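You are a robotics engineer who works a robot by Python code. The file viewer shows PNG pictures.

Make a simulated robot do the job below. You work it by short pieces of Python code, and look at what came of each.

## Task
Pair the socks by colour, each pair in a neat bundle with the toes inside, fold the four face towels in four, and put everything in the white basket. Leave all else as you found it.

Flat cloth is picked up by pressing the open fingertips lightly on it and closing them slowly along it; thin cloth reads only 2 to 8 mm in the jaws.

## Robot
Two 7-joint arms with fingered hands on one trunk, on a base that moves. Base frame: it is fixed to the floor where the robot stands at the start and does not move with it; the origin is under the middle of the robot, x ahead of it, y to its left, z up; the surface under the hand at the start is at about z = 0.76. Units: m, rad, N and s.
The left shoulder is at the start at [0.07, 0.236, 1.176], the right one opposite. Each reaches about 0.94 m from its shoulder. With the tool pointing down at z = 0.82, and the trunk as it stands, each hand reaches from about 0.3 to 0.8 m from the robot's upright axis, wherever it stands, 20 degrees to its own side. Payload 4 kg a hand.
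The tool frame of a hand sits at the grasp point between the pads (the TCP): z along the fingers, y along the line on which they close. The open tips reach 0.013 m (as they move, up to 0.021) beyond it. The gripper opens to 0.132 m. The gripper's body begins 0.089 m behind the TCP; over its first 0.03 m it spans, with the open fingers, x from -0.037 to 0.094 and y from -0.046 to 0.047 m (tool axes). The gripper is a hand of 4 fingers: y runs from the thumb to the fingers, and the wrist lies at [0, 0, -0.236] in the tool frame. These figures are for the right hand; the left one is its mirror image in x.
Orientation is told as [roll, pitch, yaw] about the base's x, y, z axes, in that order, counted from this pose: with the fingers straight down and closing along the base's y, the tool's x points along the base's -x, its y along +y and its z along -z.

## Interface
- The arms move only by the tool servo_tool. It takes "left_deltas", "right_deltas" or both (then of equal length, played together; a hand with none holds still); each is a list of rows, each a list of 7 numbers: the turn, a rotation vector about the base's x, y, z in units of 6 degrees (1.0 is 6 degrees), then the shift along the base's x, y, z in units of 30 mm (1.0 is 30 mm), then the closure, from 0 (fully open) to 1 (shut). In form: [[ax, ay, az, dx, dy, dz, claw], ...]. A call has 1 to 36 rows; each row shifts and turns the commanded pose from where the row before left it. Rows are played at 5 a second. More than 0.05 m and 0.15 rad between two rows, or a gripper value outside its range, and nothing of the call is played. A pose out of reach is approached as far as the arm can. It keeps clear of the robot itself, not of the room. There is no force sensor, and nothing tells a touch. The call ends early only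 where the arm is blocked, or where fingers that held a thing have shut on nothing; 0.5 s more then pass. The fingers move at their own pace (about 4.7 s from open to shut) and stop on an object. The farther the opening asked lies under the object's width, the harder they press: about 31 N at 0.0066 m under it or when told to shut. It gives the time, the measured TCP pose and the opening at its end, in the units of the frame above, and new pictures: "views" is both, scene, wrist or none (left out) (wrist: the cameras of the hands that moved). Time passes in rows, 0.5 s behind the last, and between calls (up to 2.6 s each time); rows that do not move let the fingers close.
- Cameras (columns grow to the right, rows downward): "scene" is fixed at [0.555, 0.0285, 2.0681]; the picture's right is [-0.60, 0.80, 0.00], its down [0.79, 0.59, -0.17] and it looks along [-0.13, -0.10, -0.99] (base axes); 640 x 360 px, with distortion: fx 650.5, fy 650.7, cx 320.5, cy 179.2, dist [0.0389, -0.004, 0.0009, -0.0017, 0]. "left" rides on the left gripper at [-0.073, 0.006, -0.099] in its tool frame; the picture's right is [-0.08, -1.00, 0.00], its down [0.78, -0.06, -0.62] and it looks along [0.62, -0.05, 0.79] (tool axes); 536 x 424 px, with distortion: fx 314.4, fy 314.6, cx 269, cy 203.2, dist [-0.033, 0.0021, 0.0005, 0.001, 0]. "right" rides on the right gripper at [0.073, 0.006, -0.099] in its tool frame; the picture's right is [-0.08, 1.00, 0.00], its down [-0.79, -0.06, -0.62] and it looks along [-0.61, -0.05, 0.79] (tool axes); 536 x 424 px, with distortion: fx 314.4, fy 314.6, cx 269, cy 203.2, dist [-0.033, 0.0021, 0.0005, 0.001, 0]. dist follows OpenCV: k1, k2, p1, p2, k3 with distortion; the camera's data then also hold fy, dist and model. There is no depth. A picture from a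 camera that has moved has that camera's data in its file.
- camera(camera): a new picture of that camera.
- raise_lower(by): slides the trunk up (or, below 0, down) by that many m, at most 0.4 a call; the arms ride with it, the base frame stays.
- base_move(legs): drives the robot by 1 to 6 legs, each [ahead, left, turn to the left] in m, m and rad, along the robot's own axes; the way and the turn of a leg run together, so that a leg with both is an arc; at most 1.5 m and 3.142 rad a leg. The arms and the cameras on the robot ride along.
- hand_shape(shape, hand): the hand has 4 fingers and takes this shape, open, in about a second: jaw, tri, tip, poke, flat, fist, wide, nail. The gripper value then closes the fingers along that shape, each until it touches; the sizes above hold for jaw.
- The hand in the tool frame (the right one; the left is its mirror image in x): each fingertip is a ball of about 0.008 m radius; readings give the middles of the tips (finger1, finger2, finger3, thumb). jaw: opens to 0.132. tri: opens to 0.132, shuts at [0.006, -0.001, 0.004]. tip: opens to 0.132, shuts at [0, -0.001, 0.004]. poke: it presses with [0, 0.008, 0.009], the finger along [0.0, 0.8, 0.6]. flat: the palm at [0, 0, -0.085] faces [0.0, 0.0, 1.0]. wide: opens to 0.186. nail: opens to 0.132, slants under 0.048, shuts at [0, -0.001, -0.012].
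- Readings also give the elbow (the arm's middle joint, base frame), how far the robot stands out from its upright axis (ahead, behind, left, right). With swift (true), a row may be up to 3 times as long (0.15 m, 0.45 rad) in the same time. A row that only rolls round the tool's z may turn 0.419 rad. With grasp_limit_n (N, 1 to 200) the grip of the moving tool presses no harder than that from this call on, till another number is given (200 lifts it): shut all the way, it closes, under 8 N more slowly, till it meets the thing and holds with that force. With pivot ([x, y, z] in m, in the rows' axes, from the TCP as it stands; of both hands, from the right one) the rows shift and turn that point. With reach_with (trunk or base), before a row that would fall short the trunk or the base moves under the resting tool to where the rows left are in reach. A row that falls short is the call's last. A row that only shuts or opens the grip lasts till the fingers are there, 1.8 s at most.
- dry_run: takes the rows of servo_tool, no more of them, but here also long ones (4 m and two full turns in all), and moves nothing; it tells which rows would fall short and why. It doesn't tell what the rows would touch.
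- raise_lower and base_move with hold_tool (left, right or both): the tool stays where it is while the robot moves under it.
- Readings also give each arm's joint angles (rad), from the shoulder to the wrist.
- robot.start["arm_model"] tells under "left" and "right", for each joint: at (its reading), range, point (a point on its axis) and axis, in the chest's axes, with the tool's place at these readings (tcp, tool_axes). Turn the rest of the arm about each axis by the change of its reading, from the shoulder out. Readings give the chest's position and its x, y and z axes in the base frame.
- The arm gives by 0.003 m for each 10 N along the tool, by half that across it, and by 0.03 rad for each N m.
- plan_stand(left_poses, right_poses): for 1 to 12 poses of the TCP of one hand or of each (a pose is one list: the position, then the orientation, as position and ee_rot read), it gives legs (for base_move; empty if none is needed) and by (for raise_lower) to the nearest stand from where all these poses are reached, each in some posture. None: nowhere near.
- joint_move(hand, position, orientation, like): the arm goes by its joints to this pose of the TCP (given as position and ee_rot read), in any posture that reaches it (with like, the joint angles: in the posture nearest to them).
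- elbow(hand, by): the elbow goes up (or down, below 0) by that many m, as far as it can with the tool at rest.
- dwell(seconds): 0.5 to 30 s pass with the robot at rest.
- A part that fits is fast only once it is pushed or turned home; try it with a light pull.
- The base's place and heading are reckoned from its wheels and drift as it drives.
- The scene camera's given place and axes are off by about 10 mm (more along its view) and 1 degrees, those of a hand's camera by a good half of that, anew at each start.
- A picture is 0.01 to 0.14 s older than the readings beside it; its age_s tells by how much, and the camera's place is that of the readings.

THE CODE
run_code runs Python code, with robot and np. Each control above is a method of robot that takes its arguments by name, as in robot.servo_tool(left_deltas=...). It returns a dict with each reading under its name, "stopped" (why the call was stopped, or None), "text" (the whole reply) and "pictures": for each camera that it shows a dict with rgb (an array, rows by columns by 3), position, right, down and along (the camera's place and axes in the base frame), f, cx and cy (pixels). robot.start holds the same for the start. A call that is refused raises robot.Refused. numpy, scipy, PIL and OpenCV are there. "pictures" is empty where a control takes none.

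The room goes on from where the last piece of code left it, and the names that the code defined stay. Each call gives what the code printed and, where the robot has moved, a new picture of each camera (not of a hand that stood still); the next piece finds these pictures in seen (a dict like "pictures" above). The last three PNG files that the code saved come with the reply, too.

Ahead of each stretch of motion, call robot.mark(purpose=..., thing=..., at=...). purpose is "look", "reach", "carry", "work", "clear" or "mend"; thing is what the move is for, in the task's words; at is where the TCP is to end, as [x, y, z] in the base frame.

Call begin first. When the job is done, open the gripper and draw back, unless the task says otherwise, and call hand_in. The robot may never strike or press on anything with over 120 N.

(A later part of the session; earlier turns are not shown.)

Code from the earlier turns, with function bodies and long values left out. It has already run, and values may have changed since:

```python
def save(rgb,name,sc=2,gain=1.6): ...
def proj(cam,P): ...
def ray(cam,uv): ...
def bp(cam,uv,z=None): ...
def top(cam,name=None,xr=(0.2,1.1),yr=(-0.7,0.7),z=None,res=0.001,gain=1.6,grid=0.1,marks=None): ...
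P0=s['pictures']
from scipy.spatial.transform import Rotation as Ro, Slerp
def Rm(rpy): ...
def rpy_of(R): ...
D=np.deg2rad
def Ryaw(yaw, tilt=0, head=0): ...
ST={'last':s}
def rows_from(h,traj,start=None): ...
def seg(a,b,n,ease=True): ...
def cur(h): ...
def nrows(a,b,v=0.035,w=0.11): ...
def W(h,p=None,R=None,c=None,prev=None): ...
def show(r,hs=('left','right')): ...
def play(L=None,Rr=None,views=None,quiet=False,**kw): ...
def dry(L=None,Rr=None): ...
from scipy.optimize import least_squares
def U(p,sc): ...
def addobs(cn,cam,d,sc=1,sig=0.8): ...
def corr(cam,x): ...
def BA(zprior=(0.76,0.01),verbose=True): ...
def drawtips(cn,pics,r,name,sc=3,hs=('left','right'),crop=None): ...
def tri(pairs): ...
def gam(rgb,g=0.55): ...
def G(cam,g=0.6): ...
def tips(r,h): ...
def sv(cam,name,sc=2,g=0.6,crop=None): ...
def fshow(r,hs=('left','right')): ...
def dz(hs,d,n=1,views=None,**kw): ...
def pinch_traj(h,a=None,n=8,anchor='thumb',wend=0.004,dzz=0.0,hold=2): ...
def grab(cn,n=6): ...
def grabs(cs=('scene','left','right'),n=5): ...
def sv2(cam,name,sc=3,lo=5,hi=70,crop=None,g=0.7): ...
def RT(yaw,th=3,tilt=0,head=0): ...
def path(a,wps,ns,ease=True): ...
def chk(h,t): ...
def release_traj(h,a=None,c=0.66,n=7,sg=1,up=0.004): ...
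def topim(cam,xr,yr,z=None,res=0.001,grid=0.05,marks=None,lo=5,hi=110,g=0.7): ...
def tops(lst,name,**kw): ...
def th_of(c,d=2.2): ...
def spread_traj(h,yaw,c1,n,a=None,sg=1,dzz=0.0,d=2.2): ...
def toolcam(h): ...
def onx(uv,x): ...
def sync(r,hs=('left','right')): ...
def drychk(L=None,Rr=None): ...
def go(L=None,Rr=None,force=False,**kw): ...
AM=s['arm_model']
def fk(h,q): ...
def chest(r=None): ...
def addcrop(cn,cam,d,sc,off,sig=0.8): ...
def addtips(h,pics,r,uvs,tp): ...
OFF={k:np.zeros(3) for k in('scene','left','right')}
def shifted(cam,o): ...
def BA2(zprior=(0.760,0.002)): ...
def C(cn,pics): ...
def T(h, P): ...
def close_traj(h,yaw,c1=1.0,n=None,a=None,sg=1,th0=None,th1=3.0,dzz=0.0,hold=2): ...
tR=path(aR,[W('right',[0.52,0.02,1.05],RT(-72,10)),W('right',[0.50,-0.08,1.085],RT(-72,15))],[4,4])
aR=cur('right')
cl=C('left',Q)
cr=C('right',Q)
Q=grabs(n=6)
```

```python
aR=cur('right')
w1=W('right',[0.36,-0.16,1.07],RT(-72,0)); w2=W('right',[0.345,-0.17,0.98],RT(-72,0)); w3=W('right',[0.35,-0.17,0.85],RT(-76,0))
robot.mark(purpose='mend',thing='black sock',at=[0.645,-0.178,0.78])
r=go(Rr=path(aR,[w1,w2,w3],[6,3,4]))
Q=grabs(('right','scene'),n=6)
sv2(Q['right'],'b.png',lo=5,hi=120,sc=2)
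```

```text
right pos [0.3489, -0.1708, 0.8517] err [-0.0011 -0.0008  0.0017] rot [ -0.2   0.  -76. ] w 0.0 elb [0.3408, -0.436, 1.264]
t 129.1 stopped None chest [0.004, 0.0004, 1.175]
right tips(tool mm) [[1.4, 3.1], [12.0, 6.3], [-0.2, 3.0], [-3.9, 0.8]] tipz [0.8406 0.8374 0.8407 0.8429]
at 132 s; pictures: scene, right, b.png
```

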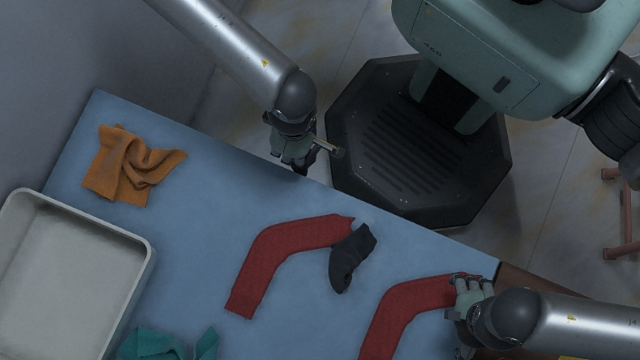

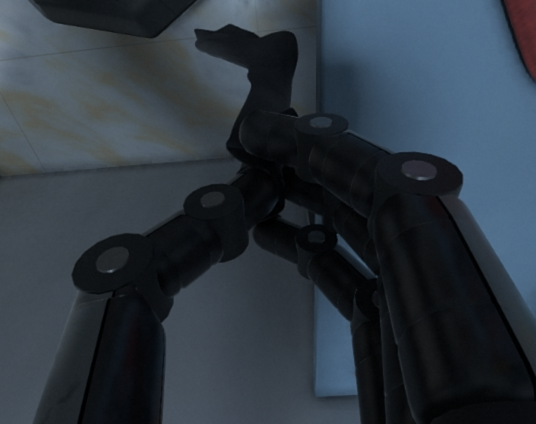

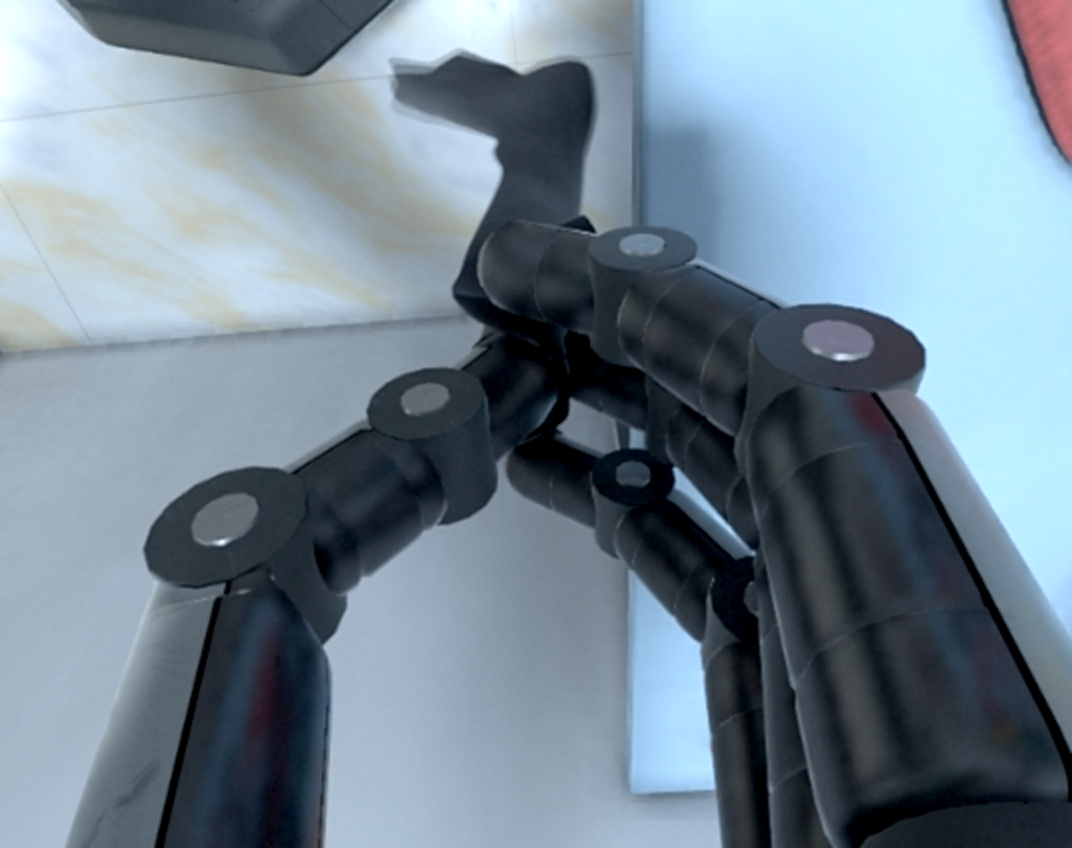

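```python
aR=cur('right')
w1=W('right',[0.365,-0.168,0.80],RT(-77,0)); w2=W('right',[0.44,-0.165,0.79],RT(-79,0)); w3=W('right',[0.645,-0.178,0.785],RT(-81,0))
r=go(Rr=path(aR,[w1,w2,w3],[3,4,9]))
Q=grabs(('right','scene'),n=6)
sv2(Q['right'],'b.png',lo=5,hi=120,sc=2)
tops((('scene',Q),('right',Q)),'c.png',xr=(0.3,0.75),yr=(-0.32,0.12),res=0.0007,z=0.763)
```

```text
right pos [0.6445, -0.1772, 0.7868] err [-0.0005  0.0008  0.0018] rot [  0.2   0.2 -80.7] w 0.0 elb [0.4082, -0.317, 1.2071]
t 135.2 stopped None chest [0.0047, 0.001, 1.1758]
right tips(tool mm) [[1.4, 3.1], [12.0, 6.3], [-0.2, 3.0], [-3.9, 0.8]] tipz [0.7758 0.7725 0.7757 0.778 ]
at 135 s; pictures: scene, right, b.png, c.png
```

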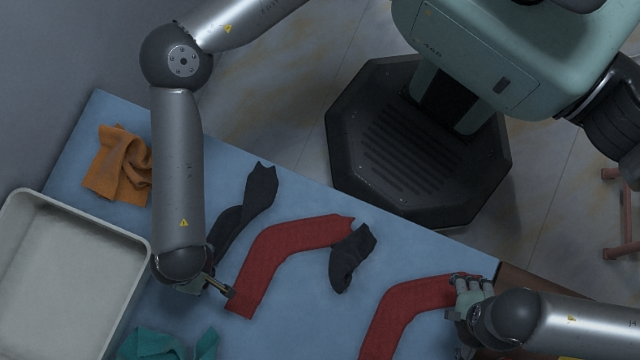

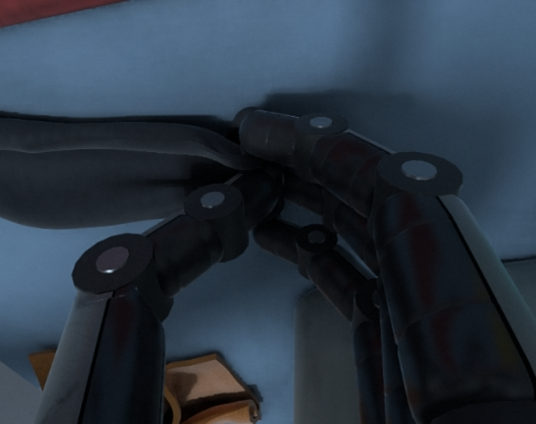

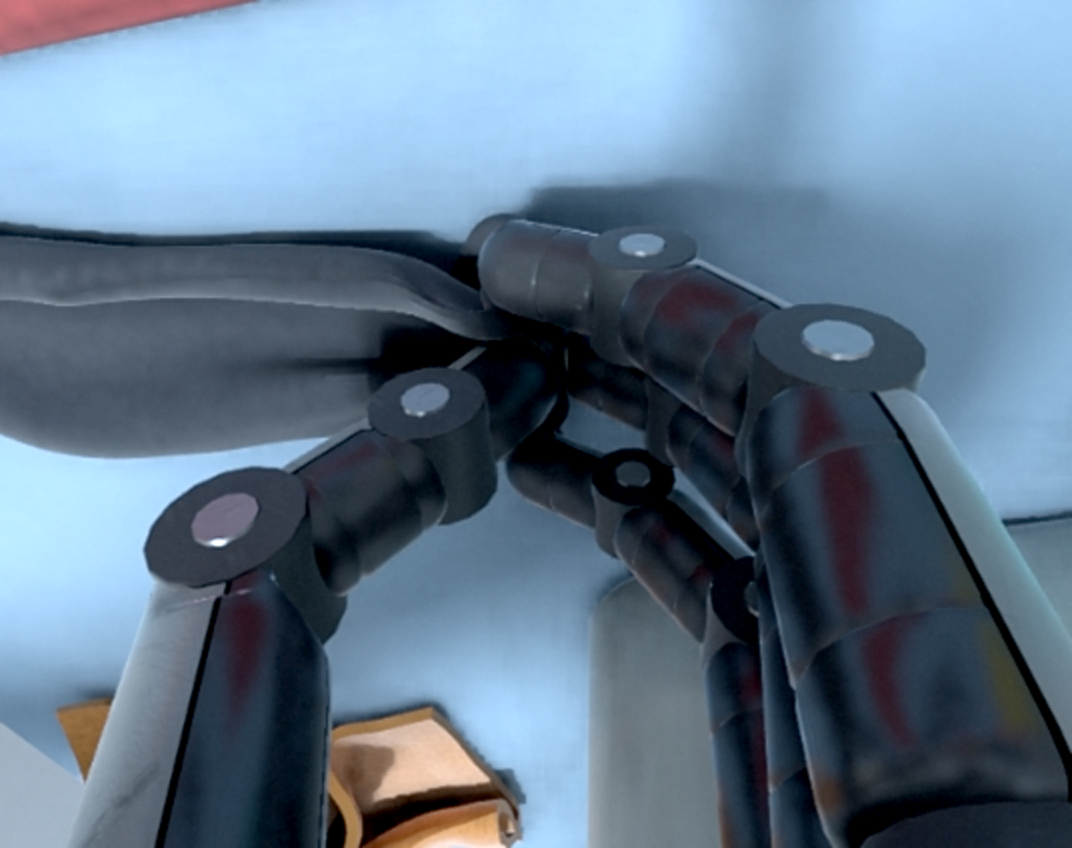

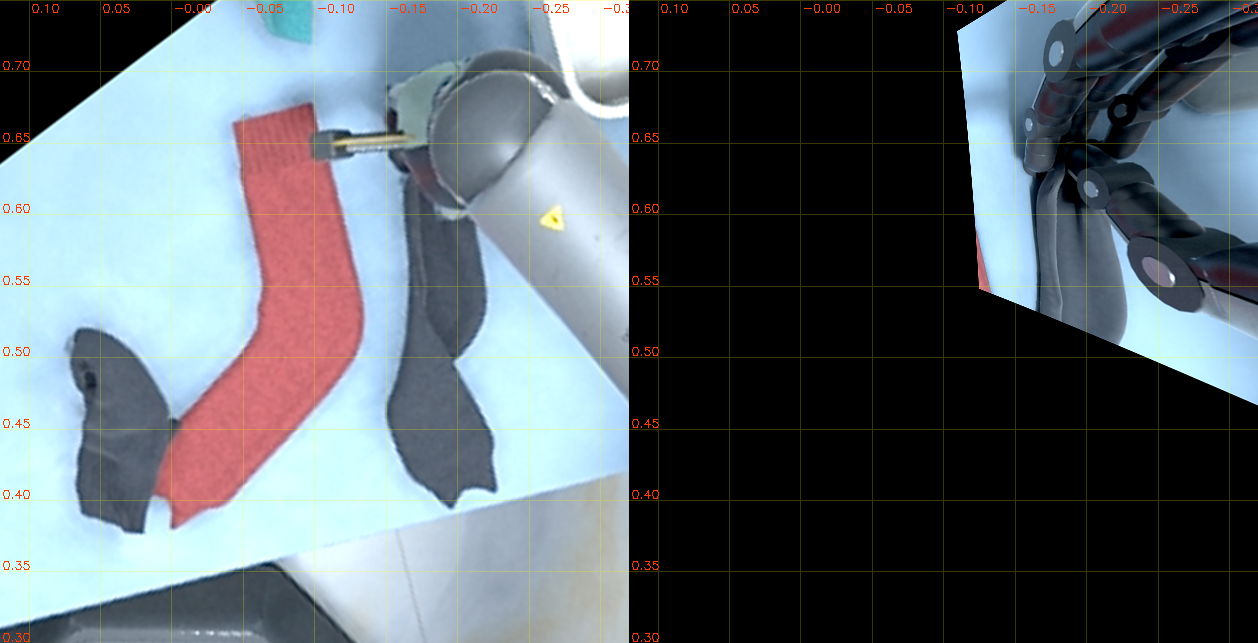

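```python
aR=cur('right')
b=W('right',[0.640,-0.178,0.7715],RT(-81,4))
t=seg(aR,b,2)+spread_traj('right',-81,0.68,7,a=b,sg=0.7)
e=t[-1]
t+=path(e,[W('right',[0.62,-0.19,0.83],RT(-70,0),prev=e),W('right',[0.46,-0.215,0.85],RT(12,2),0.76)],[3,11])
r=go(Rr=t)
Q=grabs(('right','scene'),n=6)
sv2(Q['right'],'b.png',lo=5,hi=100,sc=2)
tops((('scene',Q),('right',Q)),'c.png',xr=(0.35,0.75),yr=(-0.32,0.0),res=0.0005,z=0.763)
```

```text
right pos [0.4591, -0.2152, 0.8514] err [-0.0009 -0.0002  0.0014] rot [ 2.3  0.  11.9] w 0.0306 elb [0.3231, -0.45, 1.282]
t 140.7 stopped None chest [0.0039, 0.0001, 1.1753]
right tips(tool mm) [[23.7, 6.3], [24.3, 5.2], [24.1, 5.2], [-24.8, 3.5]] tipz [0.8381 0.8392 0.8392 0.8389]
at 141 s; pictures: scene, right, b.png, c.png
```

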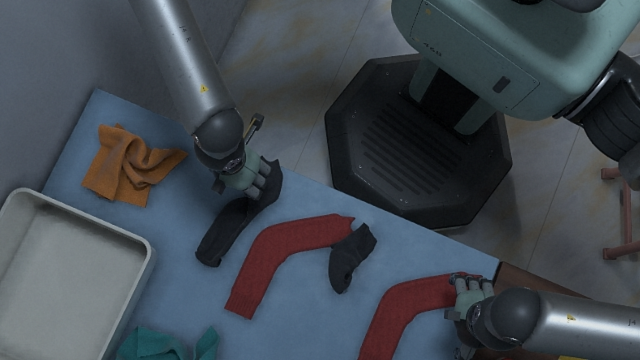

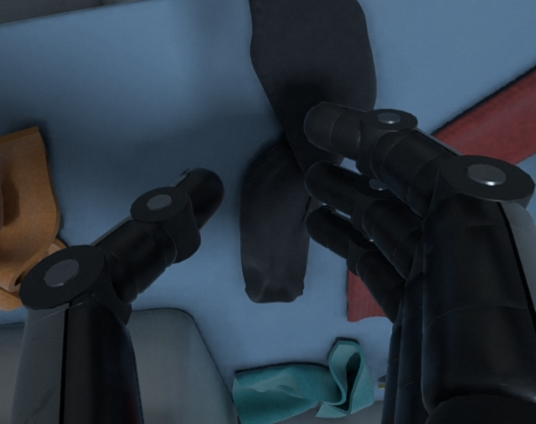

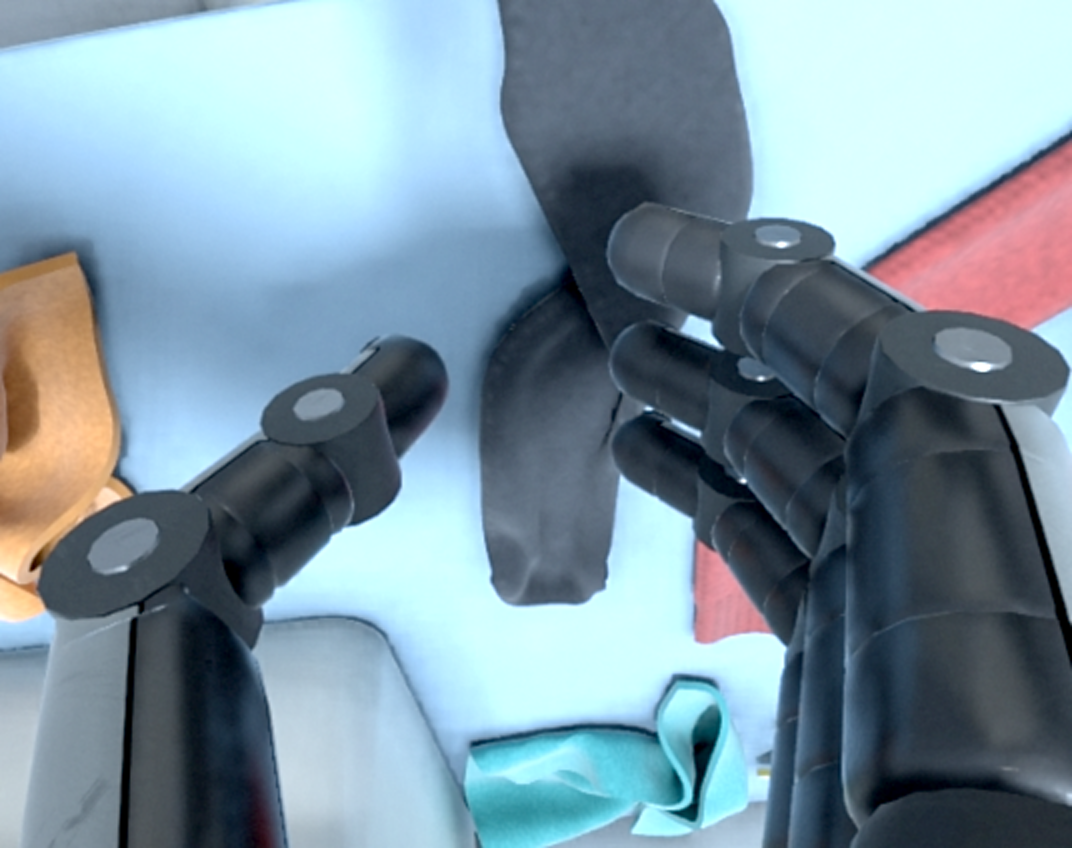

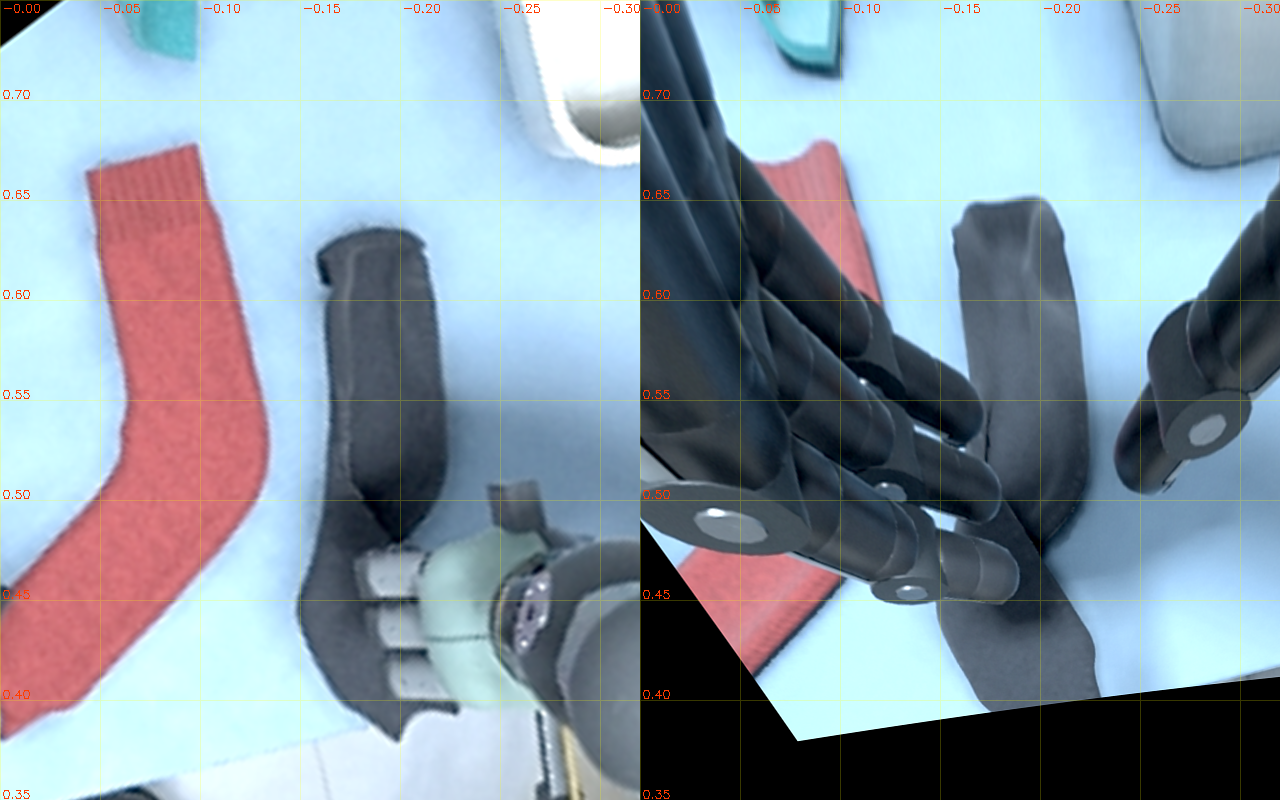

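```python
aR=cur('right')
w1=W('right',T('right',[0.442,-0.197,0.80]),RT(22,4),0.78); w2=W('right',T('right',[0.442,-0.197,0.7695]),prev=w1)
t=path(aR,[w1,w2],[3,4])
t+=close_traj('right',22,a=w2,sg=-0.7,th1=6,dzz=-0.001,n=6)
e=t[-1]
t+=path(e,[W('right',e[0]+[0,0.012,0.03],prev=e),W('right',e[0]+[0.004,0.045,0.055],RT(22,0),prev=e)],[3,3])
r=go(Rr=t)
Q=grabs(('right','scene'),n=6)
sv2(Q['right'],'b.png',lo=5,hi=100,sc=2)
tops((('scene',Q),),'c.png',xr=(0.35,0.75),yr=(-0.32,0.0),res=0.0005,z=0.763)
```

```text
right pos [0.4448, -0.1413, 0.8251] err [-0.0008  0.0005  0.0012] rot [ 0.5 -0.1 21.9] w 0.0014 elb [0.3709, -0.394, 1.253]
t 145.5 stopped None chest [0.0041, 0.0003, 1.1754]
right tips(tool mm) [[3.4, 3.0], [11.5, 6.3], [2.3, 2.8], [-3.9, -0.2]] tipz [0.8141 0.8109 0.8144 0.8173]
at 146 s; pictures: scene, right, b.png, c.png
```

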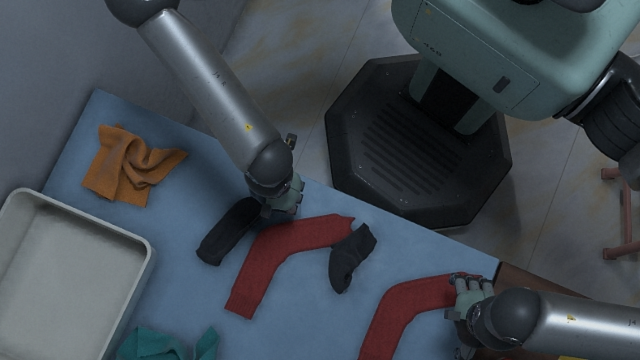

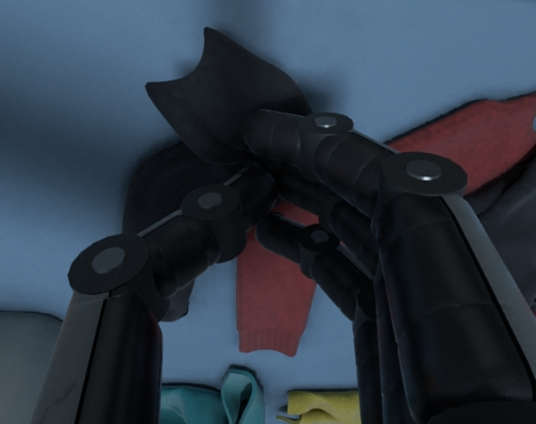

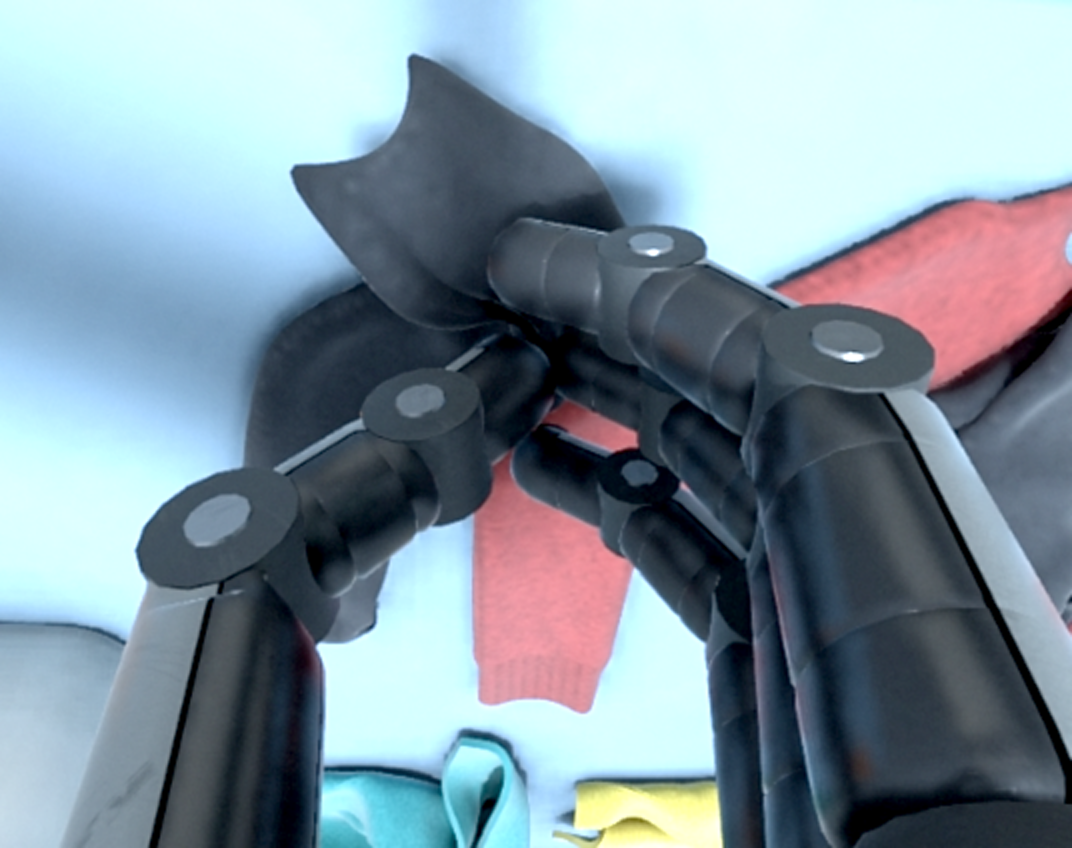

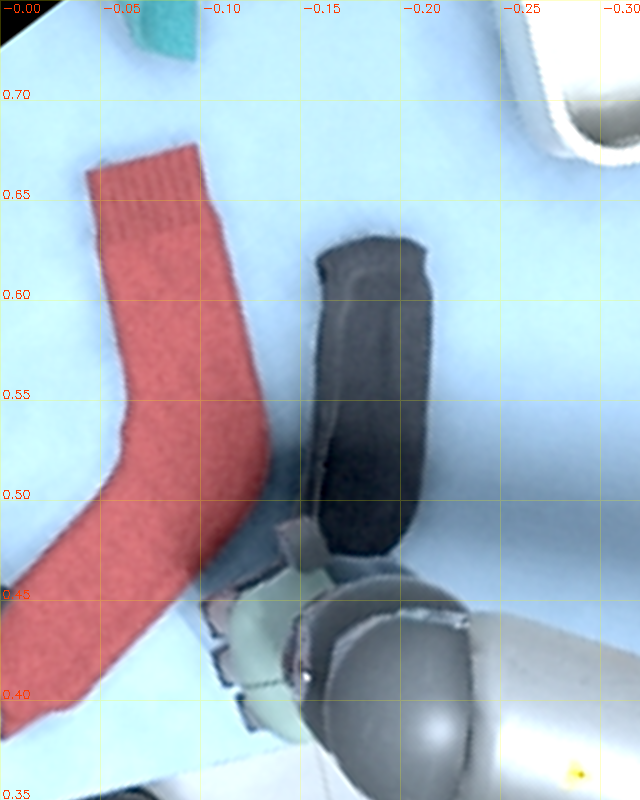

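```python
aR=cur('right')
w1=W('right',[0.46,-0.225,0.85],RT(35,-10)); w2=W('right',[0.455,-0.215,0.815],RT(42,-20)); w3=W('right',[0.455,-0.17,0.80],RT(46,-32)); w4=W('right',[0.452,-0.128,0.783],RT(48,-40))
r=go(Rr=path(aR,[w1,w2,w3,w4],[5,3,3,3]))
Q=grabs(('right','scene'),n=6)
sv2(Q['right'],'b.png',lo=5,hi=100,sc=2)
tops((('scene',Q),),'c.png',xr=(0.35,0.75),yr=(-0.32,0.0),res=0.0005,z=0.763)
```

```text
right pos [0.4509, -0.1269, 0.7842] err [-0.0011  0.0011  0.0012] rot [-40.   -0.1  47.9] w 0.0 elb [0.3949, -0.133, 1.2499]
t 148.9 stopped None chest [0.0038, 0.0017, 1.1748]
right tips(tool mm) [[3.6, 3.8], [8.7, 5.8], [3.8, 5.0], [-5.1, 2.5]] tipz [0.7709 0.7662 0.77   0.7776]
at 149 s; pictures: scene, right, b.png, c.png
```

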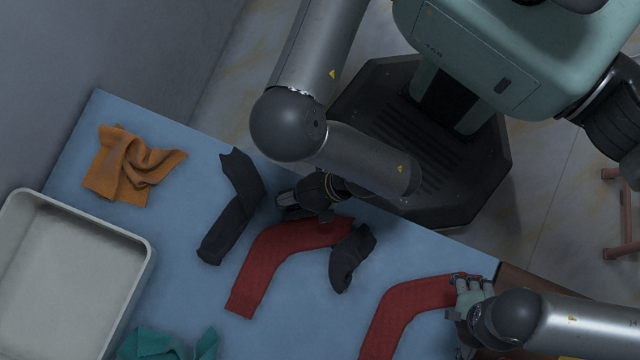

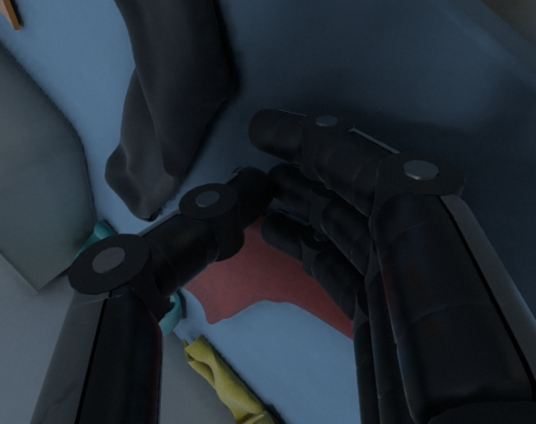

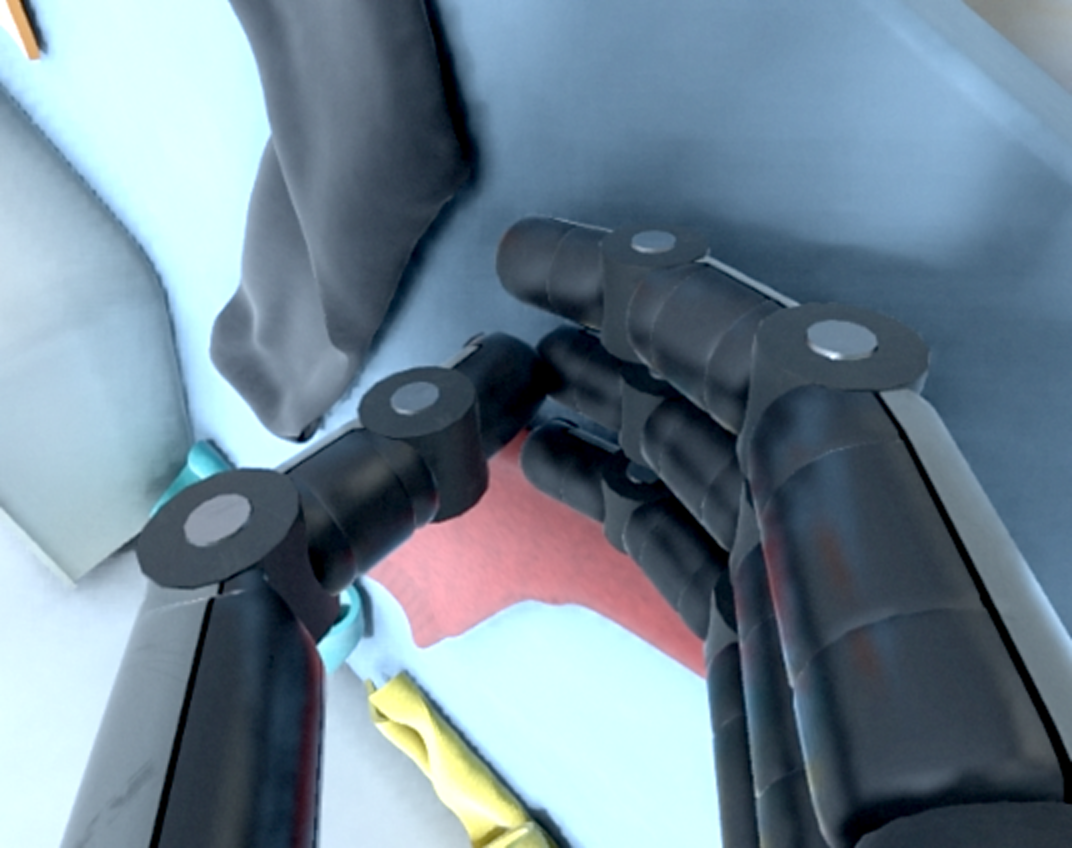

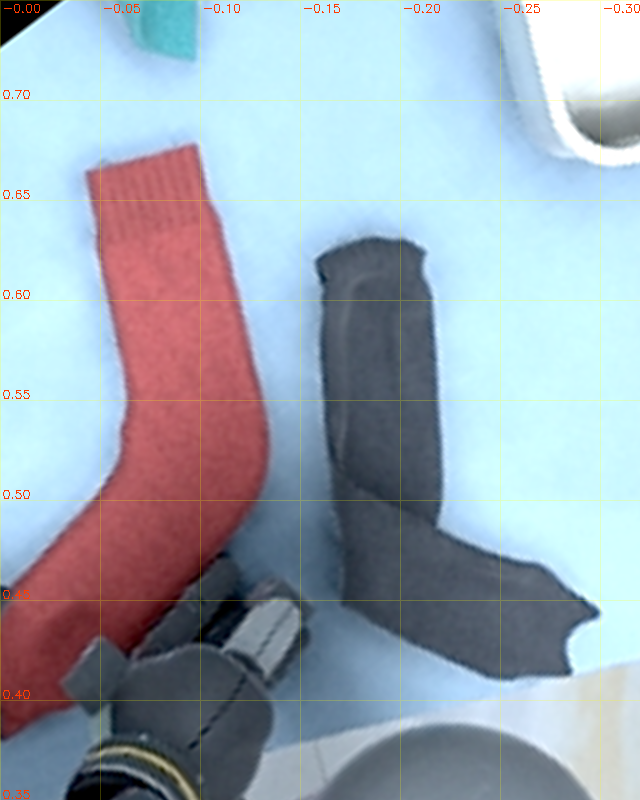

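```python
aR=cur('right');aL=cur('left')
w1=W('right',[0.45,-0.09,0.83],RT(62,-20),0.9); w2=W('right',T('right',[0.432,0.04,0.815]),RT(99,0),0.74); w3=W('right',T('right',[0.432,0.047,0.7735]),prev=w2)
w4=W('right',w3[0]+[0.02,0.05,0],prev=w3); w5=W('right',[0.50,0.14,0.84],RT(100,2),0.74); w6=W('right',T('right',[0.576,0.195,0.83]),RT(100,th_of(0.742)),0.742)
tR=path(aR,[w1,w2,w3],[4,7,3])+seg(w3,w4,4)+path(w4,[W('right',w4[0]+[0.005,0.005,0.03],prev=w4),w5,w6],[2,3,4])
dvf=np.array([np.cos(D(134)),np.sin(D(134)),0]); dvl=np.array([np.cos(D(10)),np.sin(D(10)),0])
toe1=np.array([0.331,0.2825,0]); cuff1=np.array([0.609,0.2005,0])
bL=W('left',T('left',toe1-dvf*0.044+[0,0,0.83]),RT(224,th_of(0.742)),0.742)
tL=[aL]*8+seg(aL,bL,18)
robot.mark(purpose='mend',thing='black sock',at=w4[0].tolist())
print(drychk(tL,tR),len(tR),len(tL))
```

```text
DRY: right hand would fall short: row 25, 26, 27 (row 25: joint 2 at its end (1 is at the shoulder); short by 0.018 m and 0.0 rad; no clear posture reaches the last pose from here; it does with the base 0.071 m ahead and 0.071 to the left; it does with the tool turned by [0.262, 0.052, -0.017] rad about the base axes; with reach_with the robot looks for a place from which the rows are in reach)
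left fingertips at the last pose, as now bent (base frame): [[0.384, 0.188, 0.827], [0.401, 0.204, 0.827], [0.417, 0.221, 0.827], [0.316, 0.293, 0.824]]
right fingertips at the last pose, as now bent (base frame): [[0.578, 0.175, 0.827], [0.569, 0.197, 0.826], [0.57, 0.22, 0.827], [0.584, 0.199, 0.829]]
False 27 26
at 149 s; pictures: scene
```

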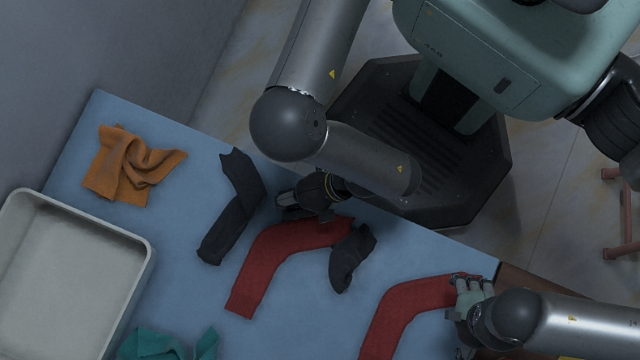

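```python
def ik(h,p,R,base=(0,0,0),dzt=0.0,seeds=None,margin=0.06,ntry=4):
    Rb=Ro.from_euler('z',D(base[2])).as_matrix(); cp=np.array([base[0],base[1],0])+Rb@np.array([0.0075,0,1.174+dzt])
    pl=Rb.T@(np.array(p)-cp); Rl=Rb.T@R
    rg=np.array(AM[h]['range']); lo=rg[:,0]+margin; hi=rg[:,1]-margin; lo[3]=0.35
    def f(q):
        pp,RR,_=fk(h,q); return np.r_[(pp-pl),0.2*Ro.from_matrix(RR@Rl.T).as_rotvec()]
    best=None
    for k in range(ntry):
        q0=np.array([1.7,0.3,-1.95,1.2,-1.2,0.3,[0,2,-2,1][k]]) if seeds is None else np.array(seeds)
        so=least_squares(f,np.clip(q0,lo+1e-3,hi-1e-3),bounds=(lo,hi),max_nfev=60)
        e=np.linalg.norm(so.fun)
        if best is None or e<best[0]: best=(e,so.x,cp+Rb@fk(h,so.x)[2][3])
        if e<5e-4: break
    return best
tests=[('R red1cuff','right',[0.576,0.195,0.775],RT(100,3)),('L red1toe','left',[0.362,0.251,0.775],RT(224,3)),
('L red2toe','left',[0.44,-0.037,0.775],RT(224,3)),('R red2cuff','right',[0.63,-0.075,0.775],RT(100,3)),
('bask nl','right',[0.765,-0.32,0.79],Ryaw(13)),('bask nr','right',[0.795,-0.44,0.79],Ryaw(13)),('bask c','right',[0.85,-0.355,0.79],Ryaw(13,10,0)),
('bask fl','right',[0.91,-0.285,0.79],Ryaw(13,20,13)),('bask fr','right',[0.94,-0.41,0.79],Ryaw(13,20,0)),
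('teal','right',[0.80,-0.1,0.775],Ryaw(13)),('yellow','left',[0.78,0.1,0.775],Ryaw(193)),('Rtowel','right',[0.62,0.0,0.775],Ryaw(13)),('Ltowel','left',[0.45,-0.02,0.775],Ryaw(193))]
for base in [(0,0,13.5),(0.08,-0.03,13.5),(0.12,-0.02,13.5),(0.12,-0.07,13.5)]:
    print(base,[(n,round(ik(h,p,R,base,ntry=2)[0],3)) for n,h,p,R in tests])
sv2(P0['left'],'a.png',lo=5,hi=110,sc=4,crop=(80,150,380,330))
sv2(Q['right'],'b.png',lo=5,hi=110,sc=1)
```

```text
(0, 0, 13.5) [('R red1cuff', np.float64(0.0)), ('L red1toe', np.float64(0.0)), ('L red2toe', np.float64(0.0)), ('R red2cuff', np.float64(0.0)), ('bask nl', np.float64(0.0)), ('bask nr', np.float64(0.03)), ('bask c', np.float64(0.019)), ('bask fl', np.float64(0.023)), ('bask fr', np.float64(0.056)), ('teal', np.float64(0.018)), ('yellow', np.float64(0.073)), ('Rtowel', np.float64(0.0)), ('Ltowel', np.float64(0.0))]
(0.08, -0.03, 13.5) [('R red1cuff', np.float64(0.0)), ('L red1toe', np.float64(0.0)), ('L red2toe', np.float64(0.0)), ('R red2cuff', np.float64(0.001)), ('bask nl', np.float64(0.0)), ('bask nr', np.float64(0.0)), ('bask c', np.float64(0.0)), ('bask fl', np.float64(0.0)), ('bask fr', np.float64(0.0)), ('teal', np.float64(0.0)), ('yellow', np.float64(0.025)), ('Rtowel', np.float64(0.002)), ('Ltowel', np.float64(0.0))]
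(0.12, -0.02, 13.5) [('R red1cuff', np.float64(0.0)), ('L red1toe', np.float64(0.012)), ('L red2toe', np.float64(0.0)), ('R red2cuff', np.float64(0.002)), ('bask nl', np.float64(0.002)), ('bask nr', np.float64(0.002)), ('bask c', np.float64(0.003)), ('bask fl', np.float64(0.0)), ('bask fr', np.float64(0.0)), ('teal', np.float64(0.003)), ('yellow', np.float64(0.006)), ('Rtowel', np.float64(0.004)), ('Ltowel', np.float64(0.002))]
(0.12, -0.07, 13.5) [('R red1cuff', np.float64(0.0)), ('L red1toe', np.float64(0.004)), ('L red2toe', np.float64(0.0)), ('R red2cuff', np.float64(0.003)), ('bask nl', np.float64(0.002)), ('bask nr', np.float64(0.0)), ('bask c', np.float64(0.0)), ('bask fl', np.float64(0.002)), ('bask fr', np.float64(0.008)), ('teal', np.float64(0.006)), ('yellow', np.float64(0.0)), ('Rtowel', np.float64(0.001)), ('Ltowel', np.float64(0.0))]
at 149 s; pictures: a.png, b.png
```

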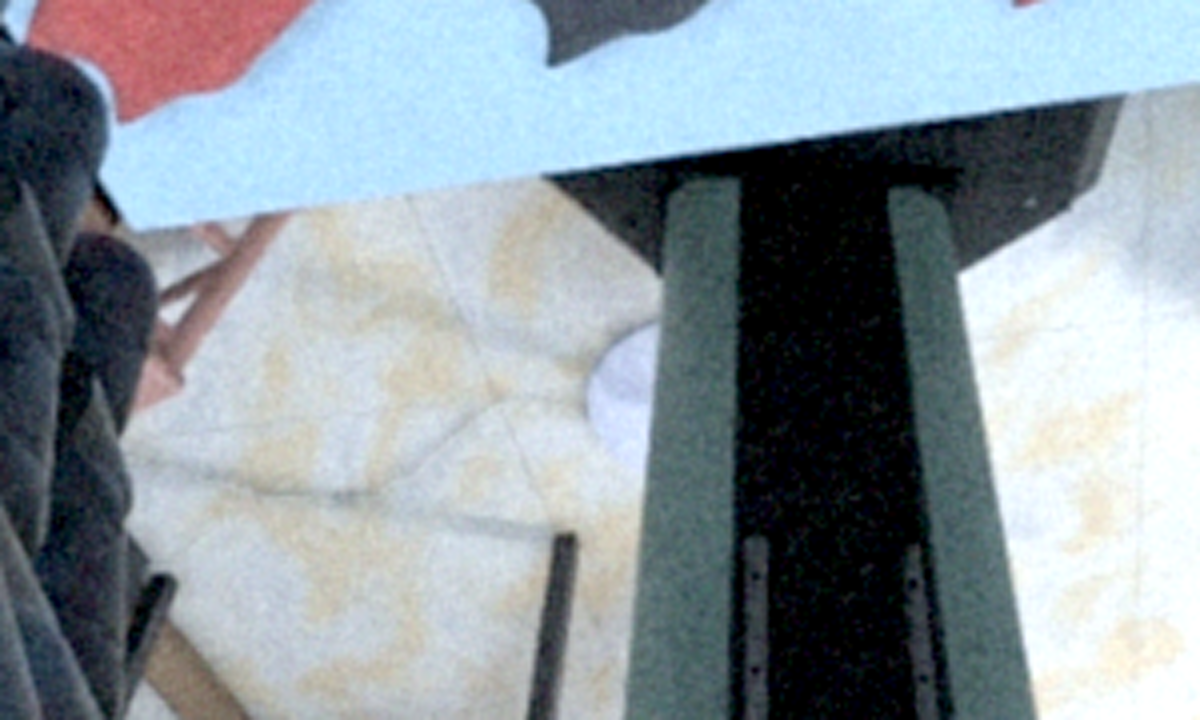

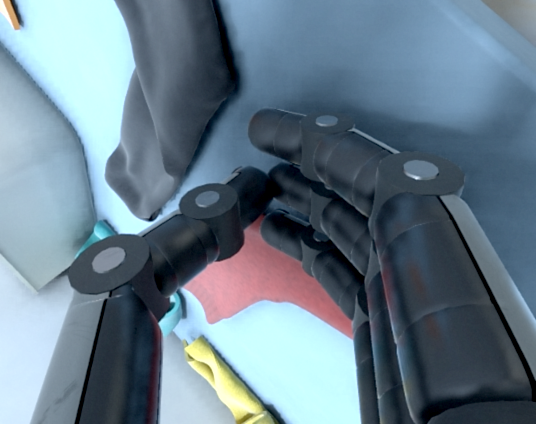

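```python
aR=cur('right')
robot.mark(purpose='reach',thing='red sock',at=[0.576,0.195,0.78])
w1=W('right',[0.43,-0.09,0.845],RT(66,-8),0.76)
r=go(Rr=seg(aR,w1,6),quiet=True)
r=robot.base_move(legs=[[0.076,-0.039,0.2356]],hold_tool='left'); ST['last']=r; print(r['text']); sync(r)
Q=grabs(n=4)
tops((('scene',Q),('right',Q),('left',Q)),'c.png',xr=(0.3,0.8),yr=(-0.2,0.35),res=0.001,z=0.763)
```

```text
t: 154.3
left_position: [0.4172, 0.262, 0.886]
left_ee_rot: [0.0, 0.002, 2.098]
left_gripper_width: 0.1047
left_shape: jaw
left_fingertips: [[-0.0227, 0.0614, 0.0062], [0.0001, 0.0611, 0.0068], [0.0235, 0.0608, 0.0066], [0.0003, -0.0622, 0.0039]]
left_joint angles: [2.128, 0.754, -2.155, 2.323, -1.168, 0.164, 0.202]
left_elbow: [0.2721, 0.4859, 1.304]
right_position: [0.5179, -0.0148, 0.8456]
right_ee_rot: [-0.138, -0.004, 1.389]
right_gripper_width: 0.0303
right_shape: jaw
right_fingertips: [[0.0224, 0.0232, 0.0058], [-0.0002, 0.0245, 0.005], [-0.0227, 0.0225, 0.0056], [-0.0003, -0.0251, 0.0036]]
right_joint angles: [2.068, 0.272, -2.197, 2.175, -1.0, 0.03, 0.639]
right_elbow: [0.5198, -0.235, 1.3219]
trunk travel left (down, up): [-0.655, 0.285]
robot x, y, heading: [0.0804, -0.0294, 0.239]
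stands out: [0.49, 0.29, 0.54, 0.38]
chest position: [0.0832, -0.0278, 1.1755]
chest axes: [[0.9713, 0.2376, -0.0034], [-0.2376, 0.9714, -0.0006], [0.0032, 0.0014, 1.0]]
at 154 s; pictures: scene, right, c.png
```

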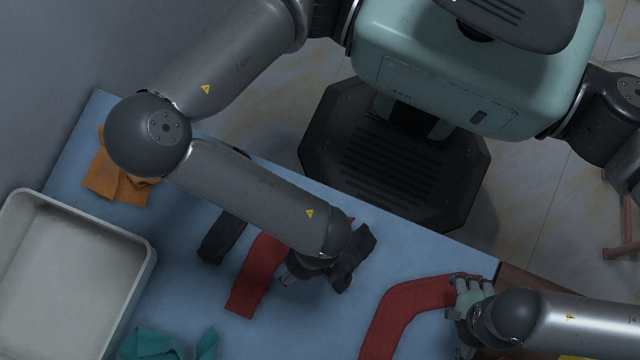

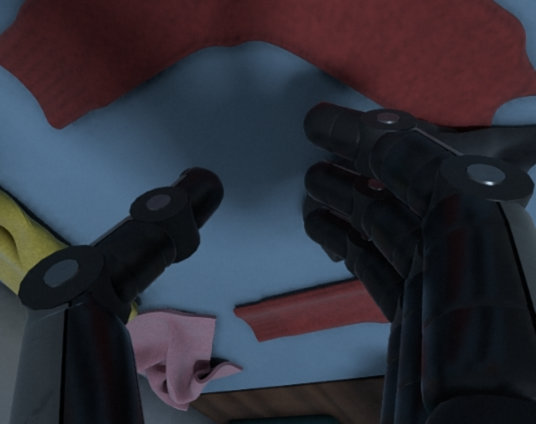

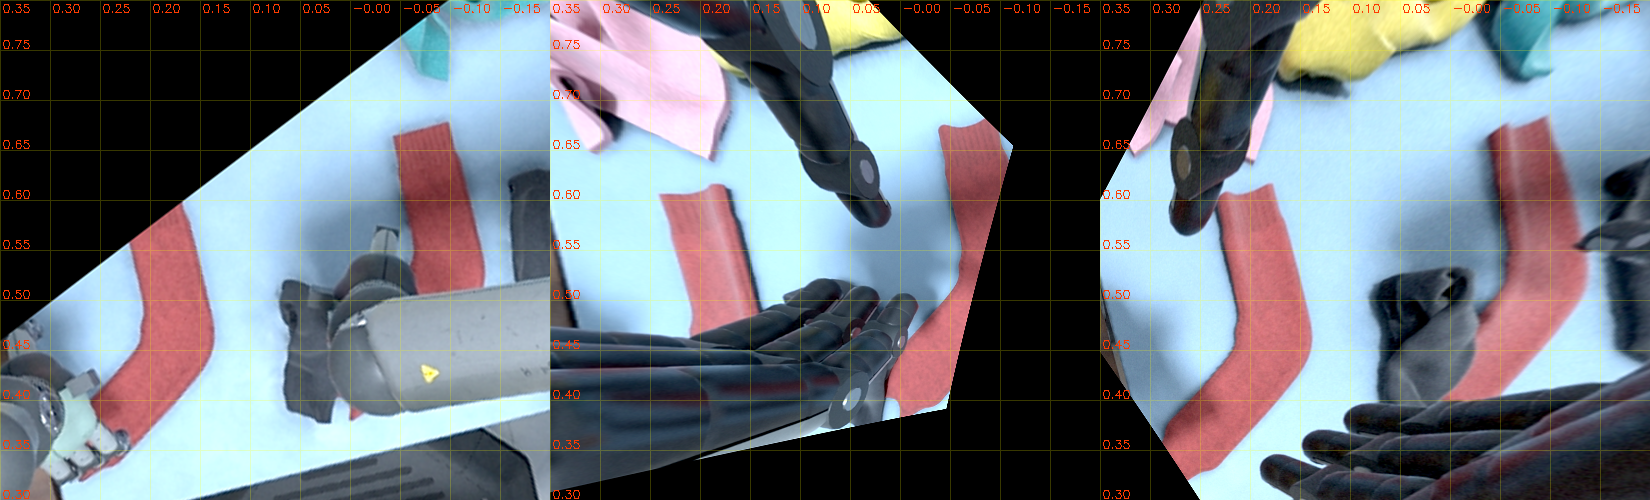

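```python
for h in('left','right'): OFF[h]=OFF[h]+np.array([-0.003,-0.003,0])
aR=cur('right');aL=cur('left')
w2=W('right',T('right',[0.436,0.04,0.815]),RT(99,0),0.74); w3=W('right',T('right',[0.432,0.047,0.7735]),prev=w2)
w4=W('right',w3[0]+[0.02,0.05,0],prev=w3); w5=W('right',[0.50,0.14,0.835],RT(100,2),0.74); w6=W('right',T('right',[0.576,0.195,0.825]),RT(100,th_of(0.742)),0.742)
tR=path(aR,[w2,w3],[4,3])+seg(w3,w4,4)+path(w4,[W('right',w4[0]+[0.005,0.005,0.03],prev=w4),w5,w6],[2,3,4])
bL=W('left',T('left',toe1-dvf*0.044+[0,0,0.825]),RT(224,th_of(0.742)),0.742)
tL=[aL]*2+seg(aL,bL,18)
robot.mark(purpose='reach',thing='red sock',at=[0.576,0.195,0.78])
r=go(tL,tR)
Q=grabs(n=4)
mk=np.vstack([tips(r,'left')+OFF['left'],tips(r,'right')+OFF['right']])
tops((('scene',Q),('right',Q),('left',Q)),'c.png',xr=(0.27,0.67),yr=(0.02,0.34),res=0.0006,z=0.763,marks=mk)
```

```text
left pos [0.3623, 0.2521, 0.8257] err [-0.0003  0.0012  0.0009] rot [ 2.30e+00 -1.00e-01 -1.36e+02] w 0.0347 elb [0.2709, 0.5051, 1.2529]
right pos [0.5803, 0.2013, 0.8277] err [-0.0014  0.0008  0.0023] rot [ 2.8 -0.2 99.9] w 0.035 elb [0.4908, -0.0569, 1.247]
t 158.7 stopped None chest [0.083, -0.0262, 1.1747]
left tips(tool mm) [[25.4, 5.5], [24.7, 4.8], [24.8, 5.0], [-25.9, 3.1]] tipz [0.8133 0.8139 0.8136 0.8136]
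right tips(tool mm) [[24.5, 5.3], [24.7, 6.5], [24.8, 6.0], [-26.8, 3.7]] tipz [0.8155 0.8144 0.815  0.8147]
at 159 s; pictures: scene, right, left, c.png
```

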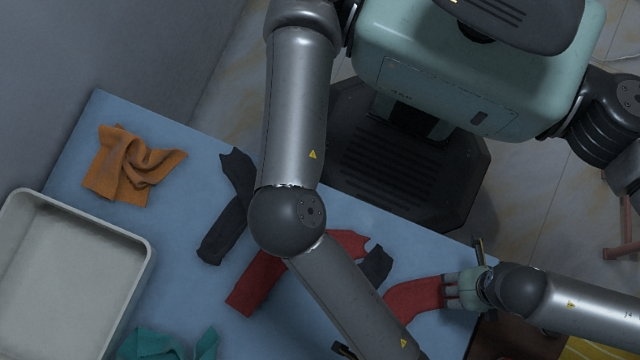

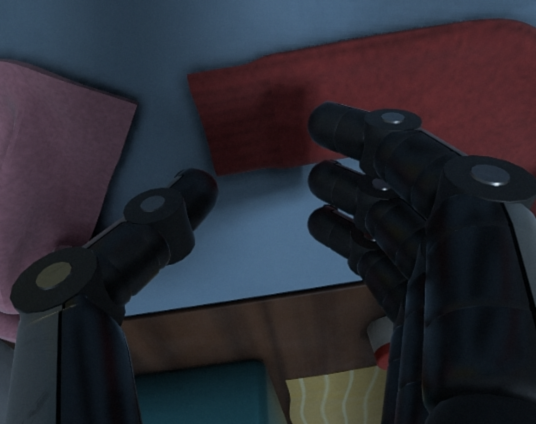

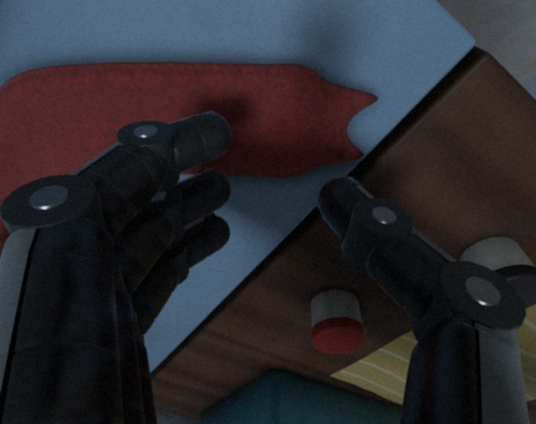

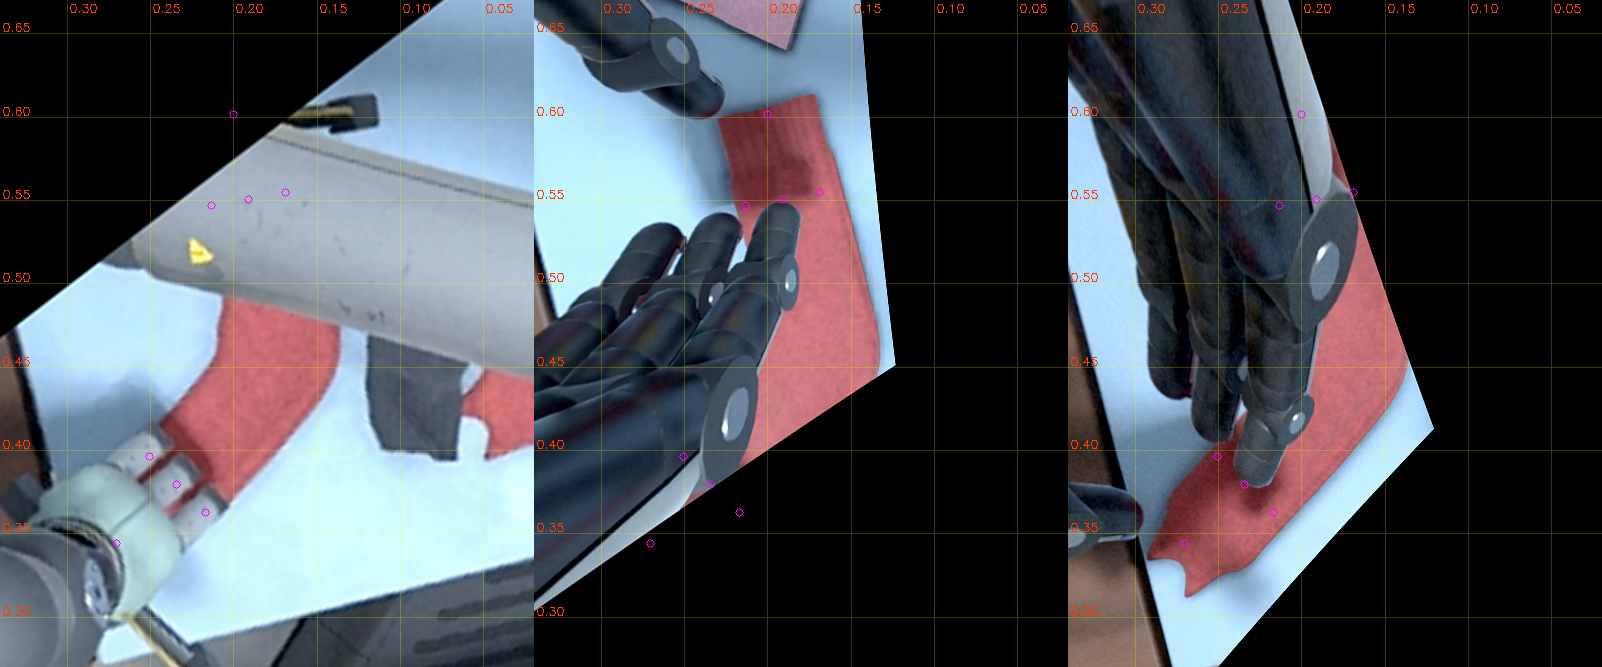

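```python
Qs=Q
aR=cur('right');aL=cur('left')
bR=W('right',[aR[0][0]-0.003,aR[0][1]-0.001,0.7695]); bL=W('left',[aL[0][0]-0.006,aL[0][1]-0.005,0.771])
r=go(seg(aL,bL,5),seg(aR,bR,5))
tL=close_traj('left',224,sg=-0.6,th1=5,dzz=-0.001,n=7); tR=close_traj('right',100,sg=-0.6,th1=5,dzz=-0.001,n=7)
r=go(tL,tR,grasp_limit_n=12)
Q=grabs(n=4)
sv2(Q['left'],'a.png',lo=5,hi=90,sc=3,crop=(60,30,480,300))
sv2(Q['right'],'b.png',lo=5,hi=90,sc=3,crop=(80,30,500,300))
tops((('scene',Qs),('scene',Q)),'c.png',xr=(0.32,0.72),yr=(-0.22,0.16),res=0.0006,z=0.763)
```

```text
left pos [0.3559, 0.2466, 0.7747] err [-0.0007  0.0007  0.0037] rot [   2.1    0.  -136.1] w 0.036 elb [0.2869, 0.503, 1.2061]
right pos [0.5788, 0.2009, 0.7756] err [0.0001 0.0014 0.0061] rot [  2.1  -0.3 100. ] w 0.0343 elb [0.4969, -0.055, 1.1971]
t 160.2 stopped None chest [0.0818, -0.0274, 1.1754]
left tips(tool mm) [[25.4, 5.5], [24.7, 4.8], [24.8, 5.0], [-27.0, 3.4]] tipz [0.7621 0.7628 0.7626 0.7623]
right tips(tool mm) [[24.5, 5.3], [24.7, 6.5], [24.8, 6.0], [-26.1, 2.9]] tipz [0.7631 0.762  0.7626 0.7638]
left pos [0.3623, 0.2405, 0.7728] err [-0.0003  0.0008  0.0028] rot [ 5.200e+00 -1.000e-01 -1.362e+02] w 0.0082 elb [0.277, 0.51, 1.2001]
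right pos [0.5693, 0.1988, 0.7724] err [-0.0009  0.0008  0.0039] rot [ 5.  -0.2 99.7] w 0.0099 elb [0.497, -0.054, 1.1921]
t 163.3 stopped None chest [0.0825, -0.027, 1.1752]
left tips(tool mm) [[6.7, 2.7], [10.5, 3.7], [6.5, 3.2], [-6.7, 0.5]] tipz [0.7628 0.7621 0.7622 0.7637]
right tips(tool mm) [[8.1, 2.7], [12.2, 4.5], [8.3, 3.2], [-6.0, 0.0]] tipz [0.7623 0.761  0.762  0.7639]
at 164 s; pictures: scene, right, left, a.png, b.png, c.png
```

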